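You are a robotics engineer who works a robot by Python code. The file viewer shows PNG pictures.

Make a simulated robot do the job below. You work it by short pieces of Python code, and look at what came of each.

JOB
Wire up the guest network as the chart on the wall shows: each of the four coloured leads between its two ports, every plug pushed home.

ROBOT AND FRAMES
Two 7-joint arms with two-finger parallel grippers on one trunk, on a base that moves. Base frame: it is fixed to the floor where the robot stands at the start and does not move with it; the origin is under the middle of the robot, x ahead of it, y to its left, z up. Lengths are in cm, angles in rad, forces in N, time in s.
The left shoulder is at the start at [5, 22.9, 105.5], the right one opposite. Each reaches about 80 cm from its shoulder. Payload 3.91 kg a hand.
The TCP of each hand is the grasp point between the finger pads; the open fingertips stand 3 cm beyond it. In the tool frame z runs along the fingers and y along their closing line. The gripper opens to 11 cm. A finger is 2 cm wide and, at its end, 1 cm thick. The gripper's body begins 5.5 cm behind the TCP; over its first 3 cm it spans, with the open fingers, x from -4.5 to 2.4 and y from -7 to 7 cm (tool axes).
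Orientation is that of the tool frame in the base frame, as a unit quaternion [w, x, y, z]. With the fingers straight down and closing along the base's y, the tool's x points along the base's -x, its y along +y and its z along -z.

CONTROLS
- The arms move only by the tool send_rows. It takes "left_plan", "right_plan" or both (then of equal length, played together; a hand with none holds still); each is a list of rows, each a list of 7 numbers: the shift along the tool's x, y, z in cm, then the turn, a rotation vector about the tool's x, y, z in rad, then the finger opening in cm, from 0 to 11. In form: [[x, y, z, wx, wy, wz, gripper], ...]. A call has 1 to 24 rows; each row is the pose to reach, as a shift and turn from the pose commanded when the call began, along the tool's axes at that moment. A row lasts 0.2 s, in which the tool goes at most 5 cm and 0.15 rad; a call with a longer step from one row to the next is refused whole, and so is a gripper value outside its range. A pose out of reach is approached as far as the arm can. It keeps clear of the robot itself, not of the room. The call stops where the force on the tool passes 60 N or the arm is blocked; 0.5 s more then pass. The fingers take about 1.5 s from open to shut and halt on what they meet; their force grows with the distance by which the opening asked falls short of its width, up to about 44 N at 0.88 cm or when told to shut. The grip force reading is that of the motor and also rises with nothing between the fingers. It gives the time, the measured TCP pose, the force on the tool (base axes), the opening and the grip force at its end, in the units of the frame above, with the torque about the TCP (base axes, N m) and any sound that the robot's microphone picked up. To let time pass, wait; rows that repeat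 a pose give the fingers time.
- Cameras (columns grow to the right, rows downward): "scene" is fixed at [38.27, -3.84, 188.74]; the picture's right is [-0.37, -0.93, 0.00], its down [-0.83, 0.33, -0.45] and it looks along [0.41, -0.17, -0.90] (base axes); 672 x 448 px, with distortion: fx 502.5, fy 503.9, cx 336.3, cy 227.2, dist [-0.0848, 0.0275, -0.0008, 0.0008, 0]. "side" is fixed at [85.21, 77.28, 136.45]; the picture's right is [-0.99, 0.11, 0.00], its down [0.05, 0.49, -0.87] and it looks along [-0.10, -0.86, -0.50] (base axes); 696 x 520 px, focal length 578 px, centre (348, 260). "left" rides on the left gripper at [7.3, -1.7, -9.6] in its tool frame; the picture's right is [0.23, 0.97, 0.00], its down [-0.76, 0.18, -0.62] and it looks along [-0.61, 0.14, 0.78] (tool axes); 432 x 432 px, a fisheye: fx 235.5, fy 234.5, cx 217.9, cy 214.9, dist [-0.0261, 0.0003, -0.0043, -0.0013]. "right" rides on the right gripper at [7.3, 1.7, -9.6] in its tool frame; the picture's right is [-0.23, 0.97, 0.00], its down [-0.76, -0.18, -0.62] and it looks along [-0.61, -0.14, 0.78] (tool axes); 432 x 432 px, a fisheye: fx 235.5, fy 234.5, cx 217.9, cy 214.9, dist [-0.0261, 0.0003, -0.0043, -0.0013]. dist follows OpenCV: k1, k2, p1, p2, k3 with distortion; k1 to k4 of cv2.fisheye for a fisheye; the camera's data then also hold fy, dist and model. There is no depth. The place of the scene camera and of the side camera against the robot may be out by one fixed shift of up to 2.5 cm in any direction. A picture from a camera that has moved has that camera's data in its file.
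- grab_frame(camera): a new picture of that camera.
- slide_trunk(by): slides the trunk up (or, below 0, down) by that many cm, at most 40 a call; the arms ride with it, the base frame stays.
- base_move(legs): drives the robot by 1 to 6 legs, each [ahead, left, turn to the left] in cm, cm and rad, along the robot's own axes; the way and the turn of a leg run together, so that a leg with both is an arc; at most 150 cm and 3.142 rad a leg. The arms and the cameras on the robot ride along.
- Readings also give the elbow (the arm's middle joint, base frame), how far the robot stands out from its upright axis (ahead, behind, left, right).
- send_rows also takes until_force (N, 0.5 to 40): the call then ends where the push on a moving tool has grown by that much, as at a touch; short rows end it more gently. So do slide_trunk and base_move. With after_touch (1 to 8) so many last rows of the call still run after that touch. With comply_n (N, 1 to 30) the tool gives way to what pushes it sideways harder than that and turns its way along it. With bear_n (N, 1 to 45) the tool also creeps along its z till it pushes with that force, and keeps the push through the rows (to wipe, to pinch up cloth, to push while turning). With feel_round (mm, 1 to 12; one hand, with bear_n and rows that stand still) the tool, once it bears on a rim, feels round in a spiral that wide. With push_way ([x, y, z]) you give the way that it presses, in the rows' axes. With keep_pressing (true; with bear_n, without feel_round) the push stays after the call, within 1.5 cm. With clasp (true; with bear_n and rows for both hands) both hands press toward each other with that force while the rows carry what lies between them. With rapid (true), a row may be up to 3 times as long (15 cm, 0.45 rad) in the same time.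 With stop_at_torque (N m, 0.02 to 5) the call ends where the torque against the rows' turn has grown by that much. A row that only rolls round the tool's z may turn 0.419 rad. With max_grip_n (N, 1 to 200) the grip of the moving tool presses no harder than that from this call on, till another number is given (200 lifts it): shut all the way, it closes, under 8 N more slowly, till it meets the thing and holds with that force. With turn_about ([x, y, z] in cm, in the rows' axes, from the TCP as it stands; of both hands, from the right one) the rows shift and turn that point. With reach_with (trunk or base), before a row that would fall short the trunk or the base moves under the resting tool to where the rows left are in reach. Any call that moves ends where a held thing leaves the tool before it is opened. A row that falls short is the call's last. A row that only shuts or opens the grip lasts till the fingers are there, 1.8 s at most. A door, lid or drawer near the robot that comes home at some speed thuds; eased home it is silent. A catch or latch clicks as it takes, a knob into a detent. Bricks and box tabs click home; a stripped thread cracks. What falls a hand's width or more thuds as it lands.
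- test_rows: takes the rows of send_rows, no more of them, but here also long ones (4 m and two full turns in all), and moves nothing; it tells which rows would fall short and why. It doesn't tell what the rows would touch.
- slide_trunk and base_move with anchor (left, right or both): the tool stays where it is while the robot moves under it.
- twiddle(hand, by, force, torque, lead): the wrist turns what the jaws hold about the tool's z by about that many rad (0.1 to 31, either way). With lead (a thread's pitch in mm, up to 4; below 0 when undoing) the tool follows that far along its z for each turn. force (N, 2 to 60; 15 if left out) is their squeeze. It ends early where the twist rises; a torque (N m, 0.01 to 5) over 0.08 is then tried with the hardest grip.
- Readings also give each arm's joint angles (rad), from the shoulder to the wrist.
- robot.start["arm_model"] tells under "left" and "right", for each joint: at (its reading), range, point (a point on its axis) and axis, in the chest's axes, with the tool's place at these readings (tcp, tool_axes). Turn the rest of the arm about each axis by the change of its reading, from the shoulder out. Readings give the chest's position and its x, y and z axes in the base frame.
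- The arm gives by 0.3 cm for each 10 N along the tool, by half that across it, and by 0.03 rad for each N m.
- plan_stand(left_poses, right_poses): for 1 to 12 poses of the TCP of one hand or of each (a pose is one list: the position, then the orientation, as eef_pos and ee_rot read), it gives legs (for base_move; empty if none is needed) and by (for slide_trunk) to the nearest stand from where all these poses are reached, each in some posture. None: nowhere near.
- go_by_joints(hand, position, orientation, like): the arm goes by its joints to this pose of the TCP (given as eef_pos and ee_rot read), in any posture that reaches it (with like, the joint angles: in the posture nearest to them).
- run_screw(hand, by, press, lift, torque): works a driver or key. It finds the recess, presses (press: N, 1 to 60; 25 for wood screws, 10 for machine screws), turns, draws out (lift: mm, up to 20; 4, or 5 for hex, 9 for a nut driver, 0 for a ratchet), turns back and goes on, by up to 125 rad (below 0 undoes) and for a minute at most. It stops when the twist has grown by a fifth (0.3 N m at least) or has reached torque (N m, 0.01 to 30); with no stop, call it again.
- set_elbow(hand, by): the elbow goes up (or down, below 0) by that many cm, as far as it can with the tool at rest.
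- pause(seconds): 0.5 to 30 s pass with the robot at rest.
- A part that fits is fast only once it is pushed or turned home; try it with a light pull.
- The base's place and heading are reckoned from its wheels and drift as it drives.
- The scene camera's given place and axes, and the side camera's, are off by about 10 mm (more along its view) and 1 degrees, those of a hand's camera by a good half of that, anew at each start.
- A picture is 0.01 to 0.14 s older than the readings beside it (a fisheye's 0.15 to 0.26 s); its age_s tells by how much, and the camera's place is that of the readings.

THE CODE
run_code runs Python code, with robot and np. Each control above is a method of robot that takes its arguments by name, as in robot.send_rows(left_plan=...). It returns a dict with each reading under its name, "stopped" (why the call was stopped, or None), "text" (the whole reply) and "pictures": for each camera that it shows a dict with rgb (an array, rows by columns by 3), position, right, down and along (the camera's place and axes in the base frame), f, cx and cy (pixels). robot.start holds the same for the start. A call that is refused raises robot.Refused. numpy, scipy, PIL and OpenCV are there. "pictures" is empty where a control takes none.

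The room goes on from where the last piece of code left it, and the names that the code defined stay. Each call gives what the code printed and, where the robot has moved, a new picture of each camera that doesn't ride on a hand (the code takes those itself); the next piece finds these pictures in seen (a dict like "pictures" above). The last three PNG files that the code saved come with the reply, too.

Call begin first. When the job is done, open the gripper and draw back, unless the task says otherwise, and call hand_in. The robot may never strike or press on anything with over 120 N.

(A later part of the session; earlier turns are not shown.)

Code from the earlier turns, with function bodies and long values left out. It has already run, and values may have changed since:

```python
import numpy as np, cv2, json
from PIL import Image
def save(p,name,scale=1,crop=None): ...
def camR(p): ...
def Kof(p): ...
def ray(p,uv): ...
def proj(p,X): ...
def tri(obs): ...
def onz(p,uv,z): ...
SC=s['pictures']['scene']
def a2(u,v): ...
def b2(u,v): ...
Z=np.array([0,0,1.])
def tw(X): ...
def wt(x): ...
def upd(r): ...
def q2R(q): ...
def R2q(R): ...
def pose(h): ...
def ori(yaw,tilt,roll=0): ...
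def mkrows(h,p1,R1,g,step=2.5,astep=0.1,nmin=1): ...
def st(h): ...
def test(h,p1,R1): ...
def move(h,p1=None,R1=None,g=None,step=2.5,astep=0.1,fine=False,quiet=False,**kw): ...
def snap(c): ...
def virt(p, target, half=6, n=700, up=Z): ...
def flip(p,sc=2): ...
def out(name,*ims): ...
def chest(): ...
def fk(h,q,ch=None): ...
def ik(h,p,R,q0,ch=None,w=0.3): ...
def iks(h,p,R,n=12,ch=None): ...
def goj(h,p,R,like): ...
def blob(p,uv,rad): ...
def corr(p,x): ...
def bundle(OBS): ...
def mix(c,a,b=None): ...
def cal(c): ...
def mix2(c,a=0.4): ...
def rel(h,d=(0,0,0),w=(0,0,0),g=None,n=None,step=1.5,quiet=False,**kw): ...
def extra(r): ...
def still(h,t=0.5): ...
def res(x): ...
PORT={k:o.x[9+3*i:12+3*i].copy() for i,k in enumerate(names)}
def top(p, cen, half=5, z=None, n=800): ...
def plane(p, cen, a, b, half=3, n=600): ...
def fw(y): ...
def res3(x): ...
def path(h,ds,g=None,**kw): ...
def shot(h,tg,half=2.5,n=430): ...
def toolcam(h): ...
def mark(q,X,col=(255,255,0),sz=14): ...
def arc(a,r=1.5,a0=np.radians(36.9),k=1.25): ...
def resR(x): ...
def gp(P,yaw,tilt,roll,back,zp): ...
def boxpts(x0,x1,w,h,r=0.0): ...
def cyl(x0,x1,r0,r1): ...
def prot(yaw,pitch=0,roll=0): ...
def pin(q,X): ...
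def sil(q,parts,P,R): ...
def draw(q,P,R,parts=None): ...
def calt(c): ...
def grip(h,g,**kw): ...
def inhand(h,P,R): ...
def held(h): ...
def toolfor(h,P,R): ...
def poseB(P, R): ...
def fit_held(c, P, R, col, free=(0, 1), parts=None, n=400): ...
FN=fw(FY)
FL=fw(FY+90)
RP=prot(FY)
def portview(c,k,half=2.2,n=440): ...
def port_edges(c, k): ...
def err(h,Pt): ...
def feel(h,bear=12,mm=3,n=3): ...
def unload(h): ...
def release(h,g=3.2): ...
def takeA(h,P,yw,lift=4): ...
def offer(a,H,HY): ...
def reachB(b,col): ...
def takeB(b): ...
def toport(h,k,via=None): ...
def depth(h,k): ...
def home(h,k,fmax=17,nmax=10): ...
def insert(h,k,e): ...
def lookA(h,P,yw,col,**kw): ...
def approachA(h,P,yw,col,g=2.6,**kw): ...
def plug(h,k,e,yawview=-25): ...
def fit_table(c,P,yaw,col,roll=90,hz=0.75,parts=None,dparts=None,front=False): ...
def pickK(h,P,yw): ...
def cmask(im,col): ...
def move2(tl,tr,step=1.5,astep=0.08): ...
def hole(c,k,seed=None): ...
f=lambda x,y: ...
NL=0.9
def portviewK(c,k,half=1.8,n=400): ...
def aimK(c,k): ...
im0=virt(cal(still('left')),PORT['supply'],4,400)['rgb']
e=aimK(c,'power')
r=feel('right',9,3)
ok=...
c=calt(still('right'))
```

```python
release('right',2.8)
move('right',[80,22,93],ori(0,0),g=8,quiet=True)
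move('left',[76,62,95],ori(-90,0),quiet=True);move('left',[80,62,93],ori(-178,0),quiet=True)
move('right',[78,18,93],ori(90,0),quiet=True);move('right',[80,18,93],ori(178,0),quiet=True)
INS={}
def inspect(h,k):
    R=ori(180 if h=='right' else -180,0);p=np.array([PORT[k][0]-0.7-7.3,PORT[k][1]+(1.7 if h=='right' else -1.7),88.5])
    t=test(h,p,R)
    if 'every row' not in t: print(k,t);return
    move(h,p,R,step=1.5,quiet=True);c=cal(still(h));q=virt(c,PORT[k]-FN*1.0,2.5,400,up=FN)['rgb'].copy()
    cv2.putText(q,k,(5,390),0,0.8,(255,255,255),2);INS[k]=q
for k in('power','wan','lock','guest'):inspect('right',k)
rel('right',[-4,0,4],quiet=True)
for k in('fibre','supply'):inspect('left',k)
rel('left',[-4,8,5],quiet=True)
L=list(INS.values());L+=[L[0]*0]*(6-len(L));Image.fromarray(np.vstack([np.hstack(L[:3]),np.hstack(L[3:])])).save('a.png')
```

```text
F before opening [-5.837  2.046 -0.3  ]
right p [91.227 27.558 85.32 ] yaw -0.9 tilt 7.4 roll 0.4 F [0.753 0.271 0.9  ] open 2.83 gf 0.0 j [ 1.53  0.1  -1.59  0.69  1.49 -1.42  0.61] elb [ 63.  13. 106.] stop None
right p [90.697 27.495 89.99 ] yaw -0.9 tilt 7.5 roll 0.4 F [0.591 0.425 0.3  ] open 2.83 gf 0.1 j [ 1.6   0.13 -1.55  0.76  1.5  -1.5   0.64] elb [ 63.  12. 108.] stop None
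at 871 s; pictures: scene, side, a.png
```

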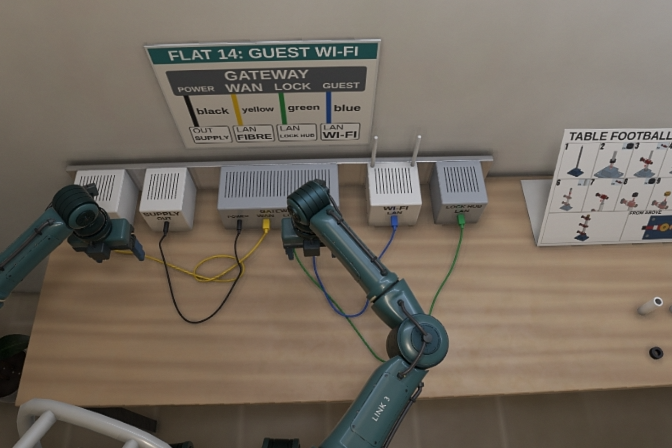

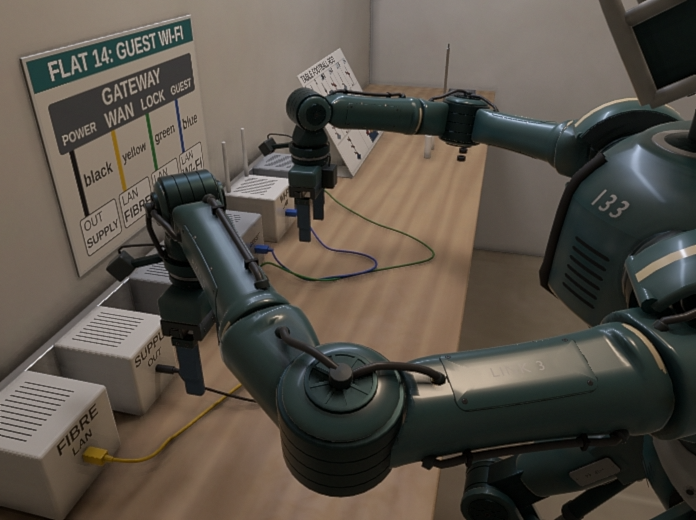

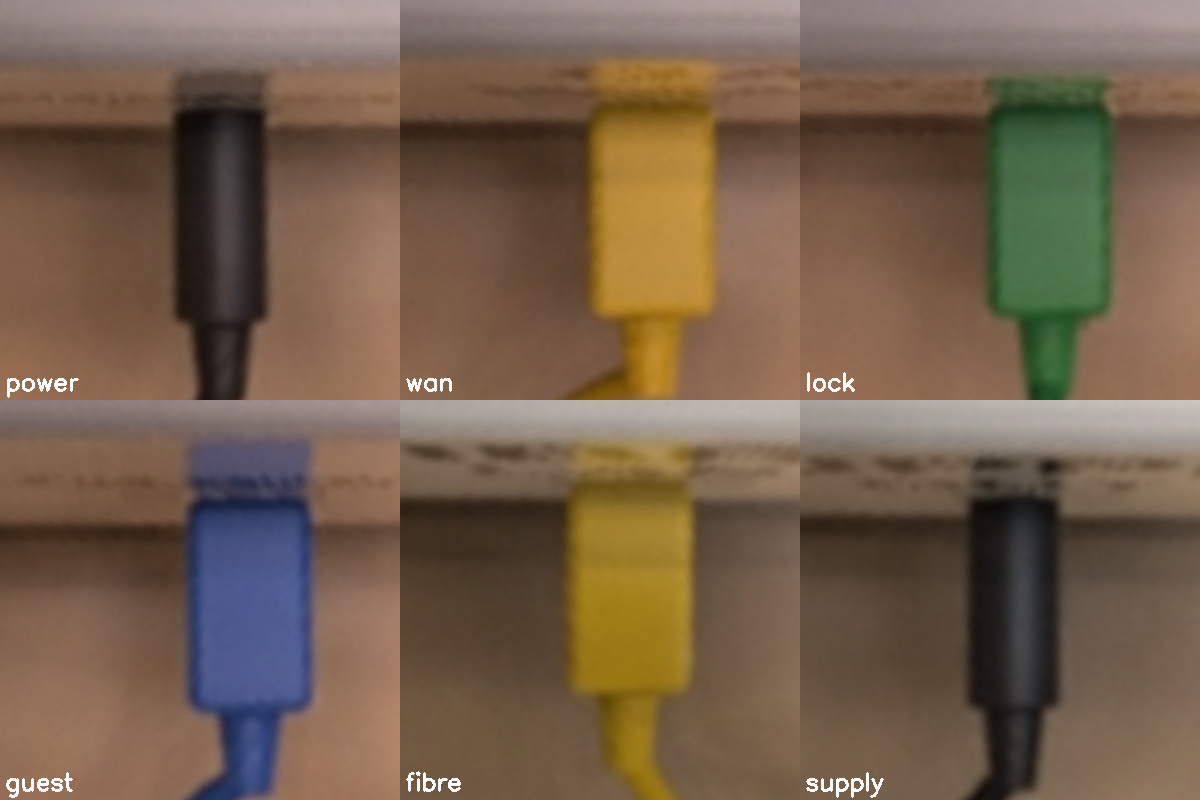

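```python
move('left',[72,55,97],ori(-90,0),quiet=True);move('left',[66,56,100],ori(0,5),g=11,quiet=True)
move('right',[74,14,96],ori(180,0),quiet=True)
r=upd(robot.base_move(legs=[[0,-28,0]]));extra(r);print(chest()[0])
move('right',[80,-8,93],ori(180,0),quiet=True)
for k in('wifi','hub'):inspect('right',k)
rel('right',[-8,6,6],quiet=True)
move('right',[70,-14,98],ori(90,0),quiet=True);move('right',[62,-14,102],ori(0,5),g=11)
out('a.png',INS['wifi'],INS['hub'])
```

```text
[ 26.907   8.157 107.83 ]
right p [ 61.917 -14.077 102.   ] yaw 0.4 tilt 4.9 roll -0.2 F [ 0.109 -0.598 -0.2  ] open 10.99 gf 0.1 j [ 1.7   1.02 -1.24  2.2   1.81 -1.85  1.21] elb [ 49. -40. 111.] stop None
at 898 s; pictures: scene, side, a.png
```

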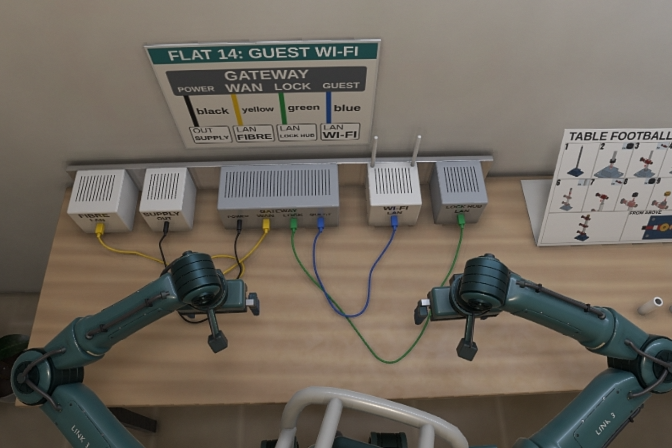

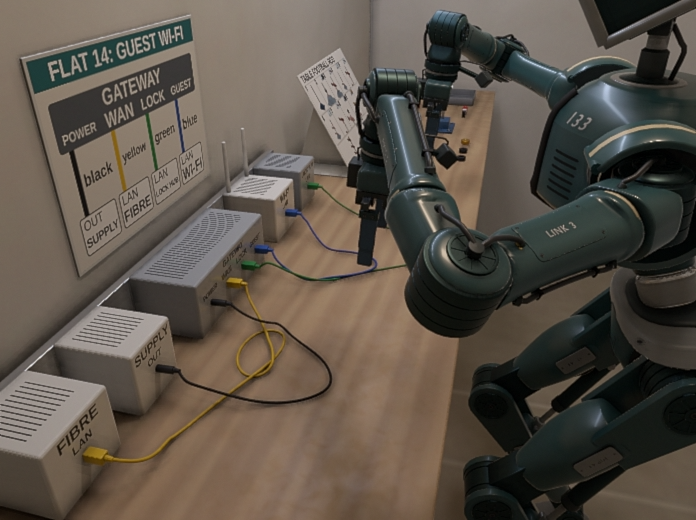

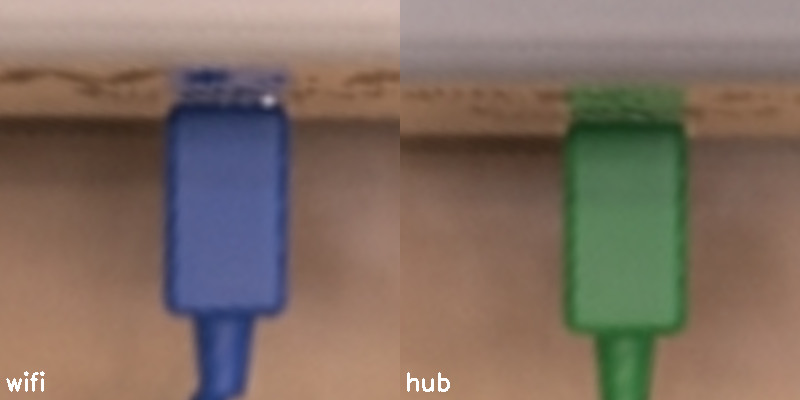

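```python
r=upd(robot.base_move(legs=[[-24,0,0]]));extra(r);upd(robot.pause(seconds=2));st('left');st('right')
a=snap('scene')['rgb'];b=snap('side')['rgb']
Image.fromarray(np.vstack([cv2.resize(a[110:410],None,fx=1.8,fy=1.8,interpolation=cv2.INTER_CUBIC),cv2.resize(np.clip(np.abs(a.astype(int)-SC['rgb'])*3,0,255).astype(np.uint8)[110:410],None,fx=1.8,fy=1.8)])).save('a.png')
```

```text
left p [ 41.633  27.757 100.02 ] yaw -0.7 tilt 5.2 roll 0.0 F [-0.485  0.463  0.3  ] open 10.95 gf 0.0 j [ 1.5   0.87 -1.12  2.09  1.64 -1.91  1.21] elb [ 30.  54. 108.] stop None
right p [ 37.495 -13.838 101.99 ] yaw 0.4 tilt 4.8 roll -0.1 F [ 0.625  0.331 -0.6  ] open 10.99 gf 0.0 j [ 1.7   1.01 -1.24  2.2   1.81 -1.85  1.2 ] elb [ 24. -40. 111.] stop None
at 902 s; pictures: scene, side, a.png
```

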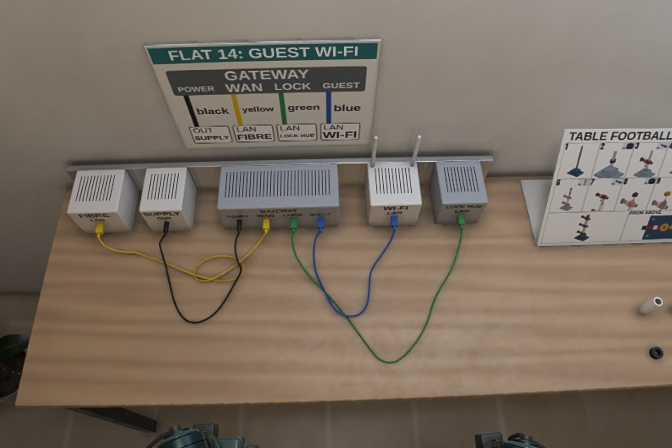

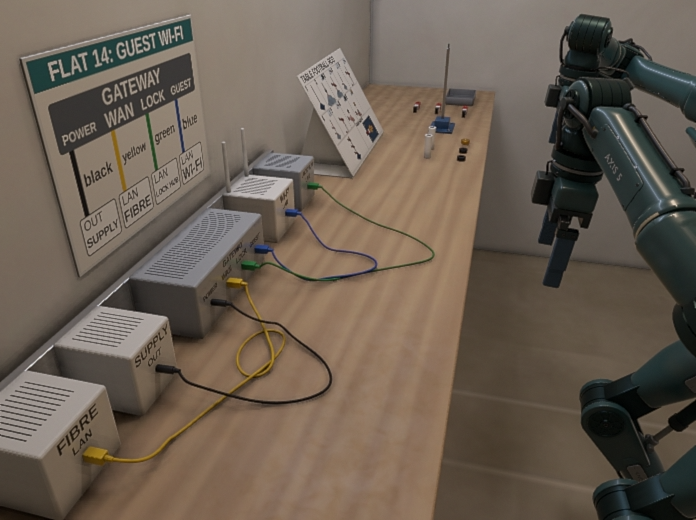

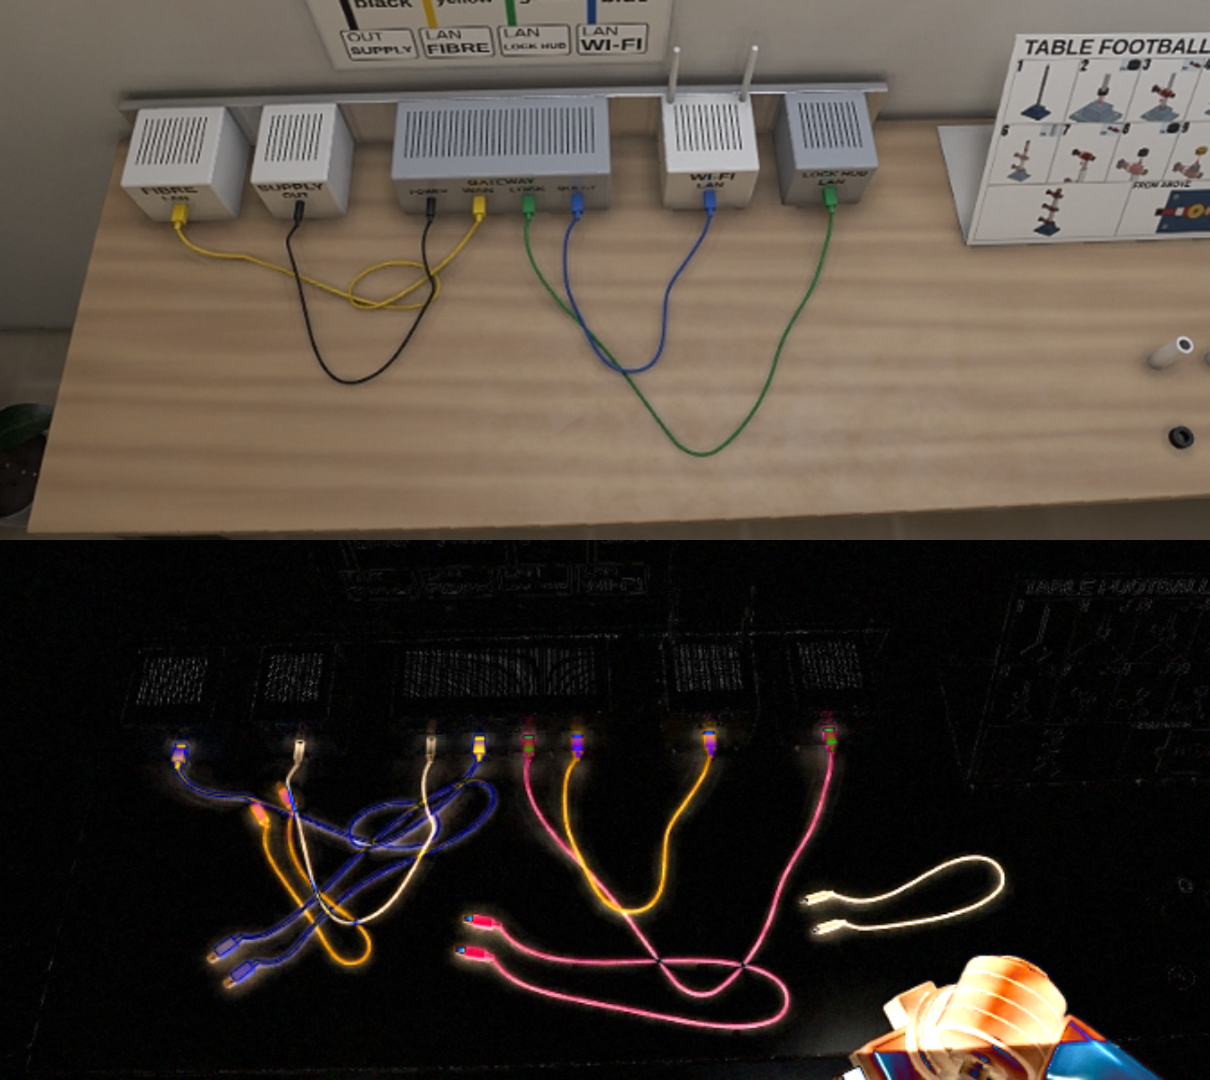

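Request:
hand_in()

```text
Handed in.
```

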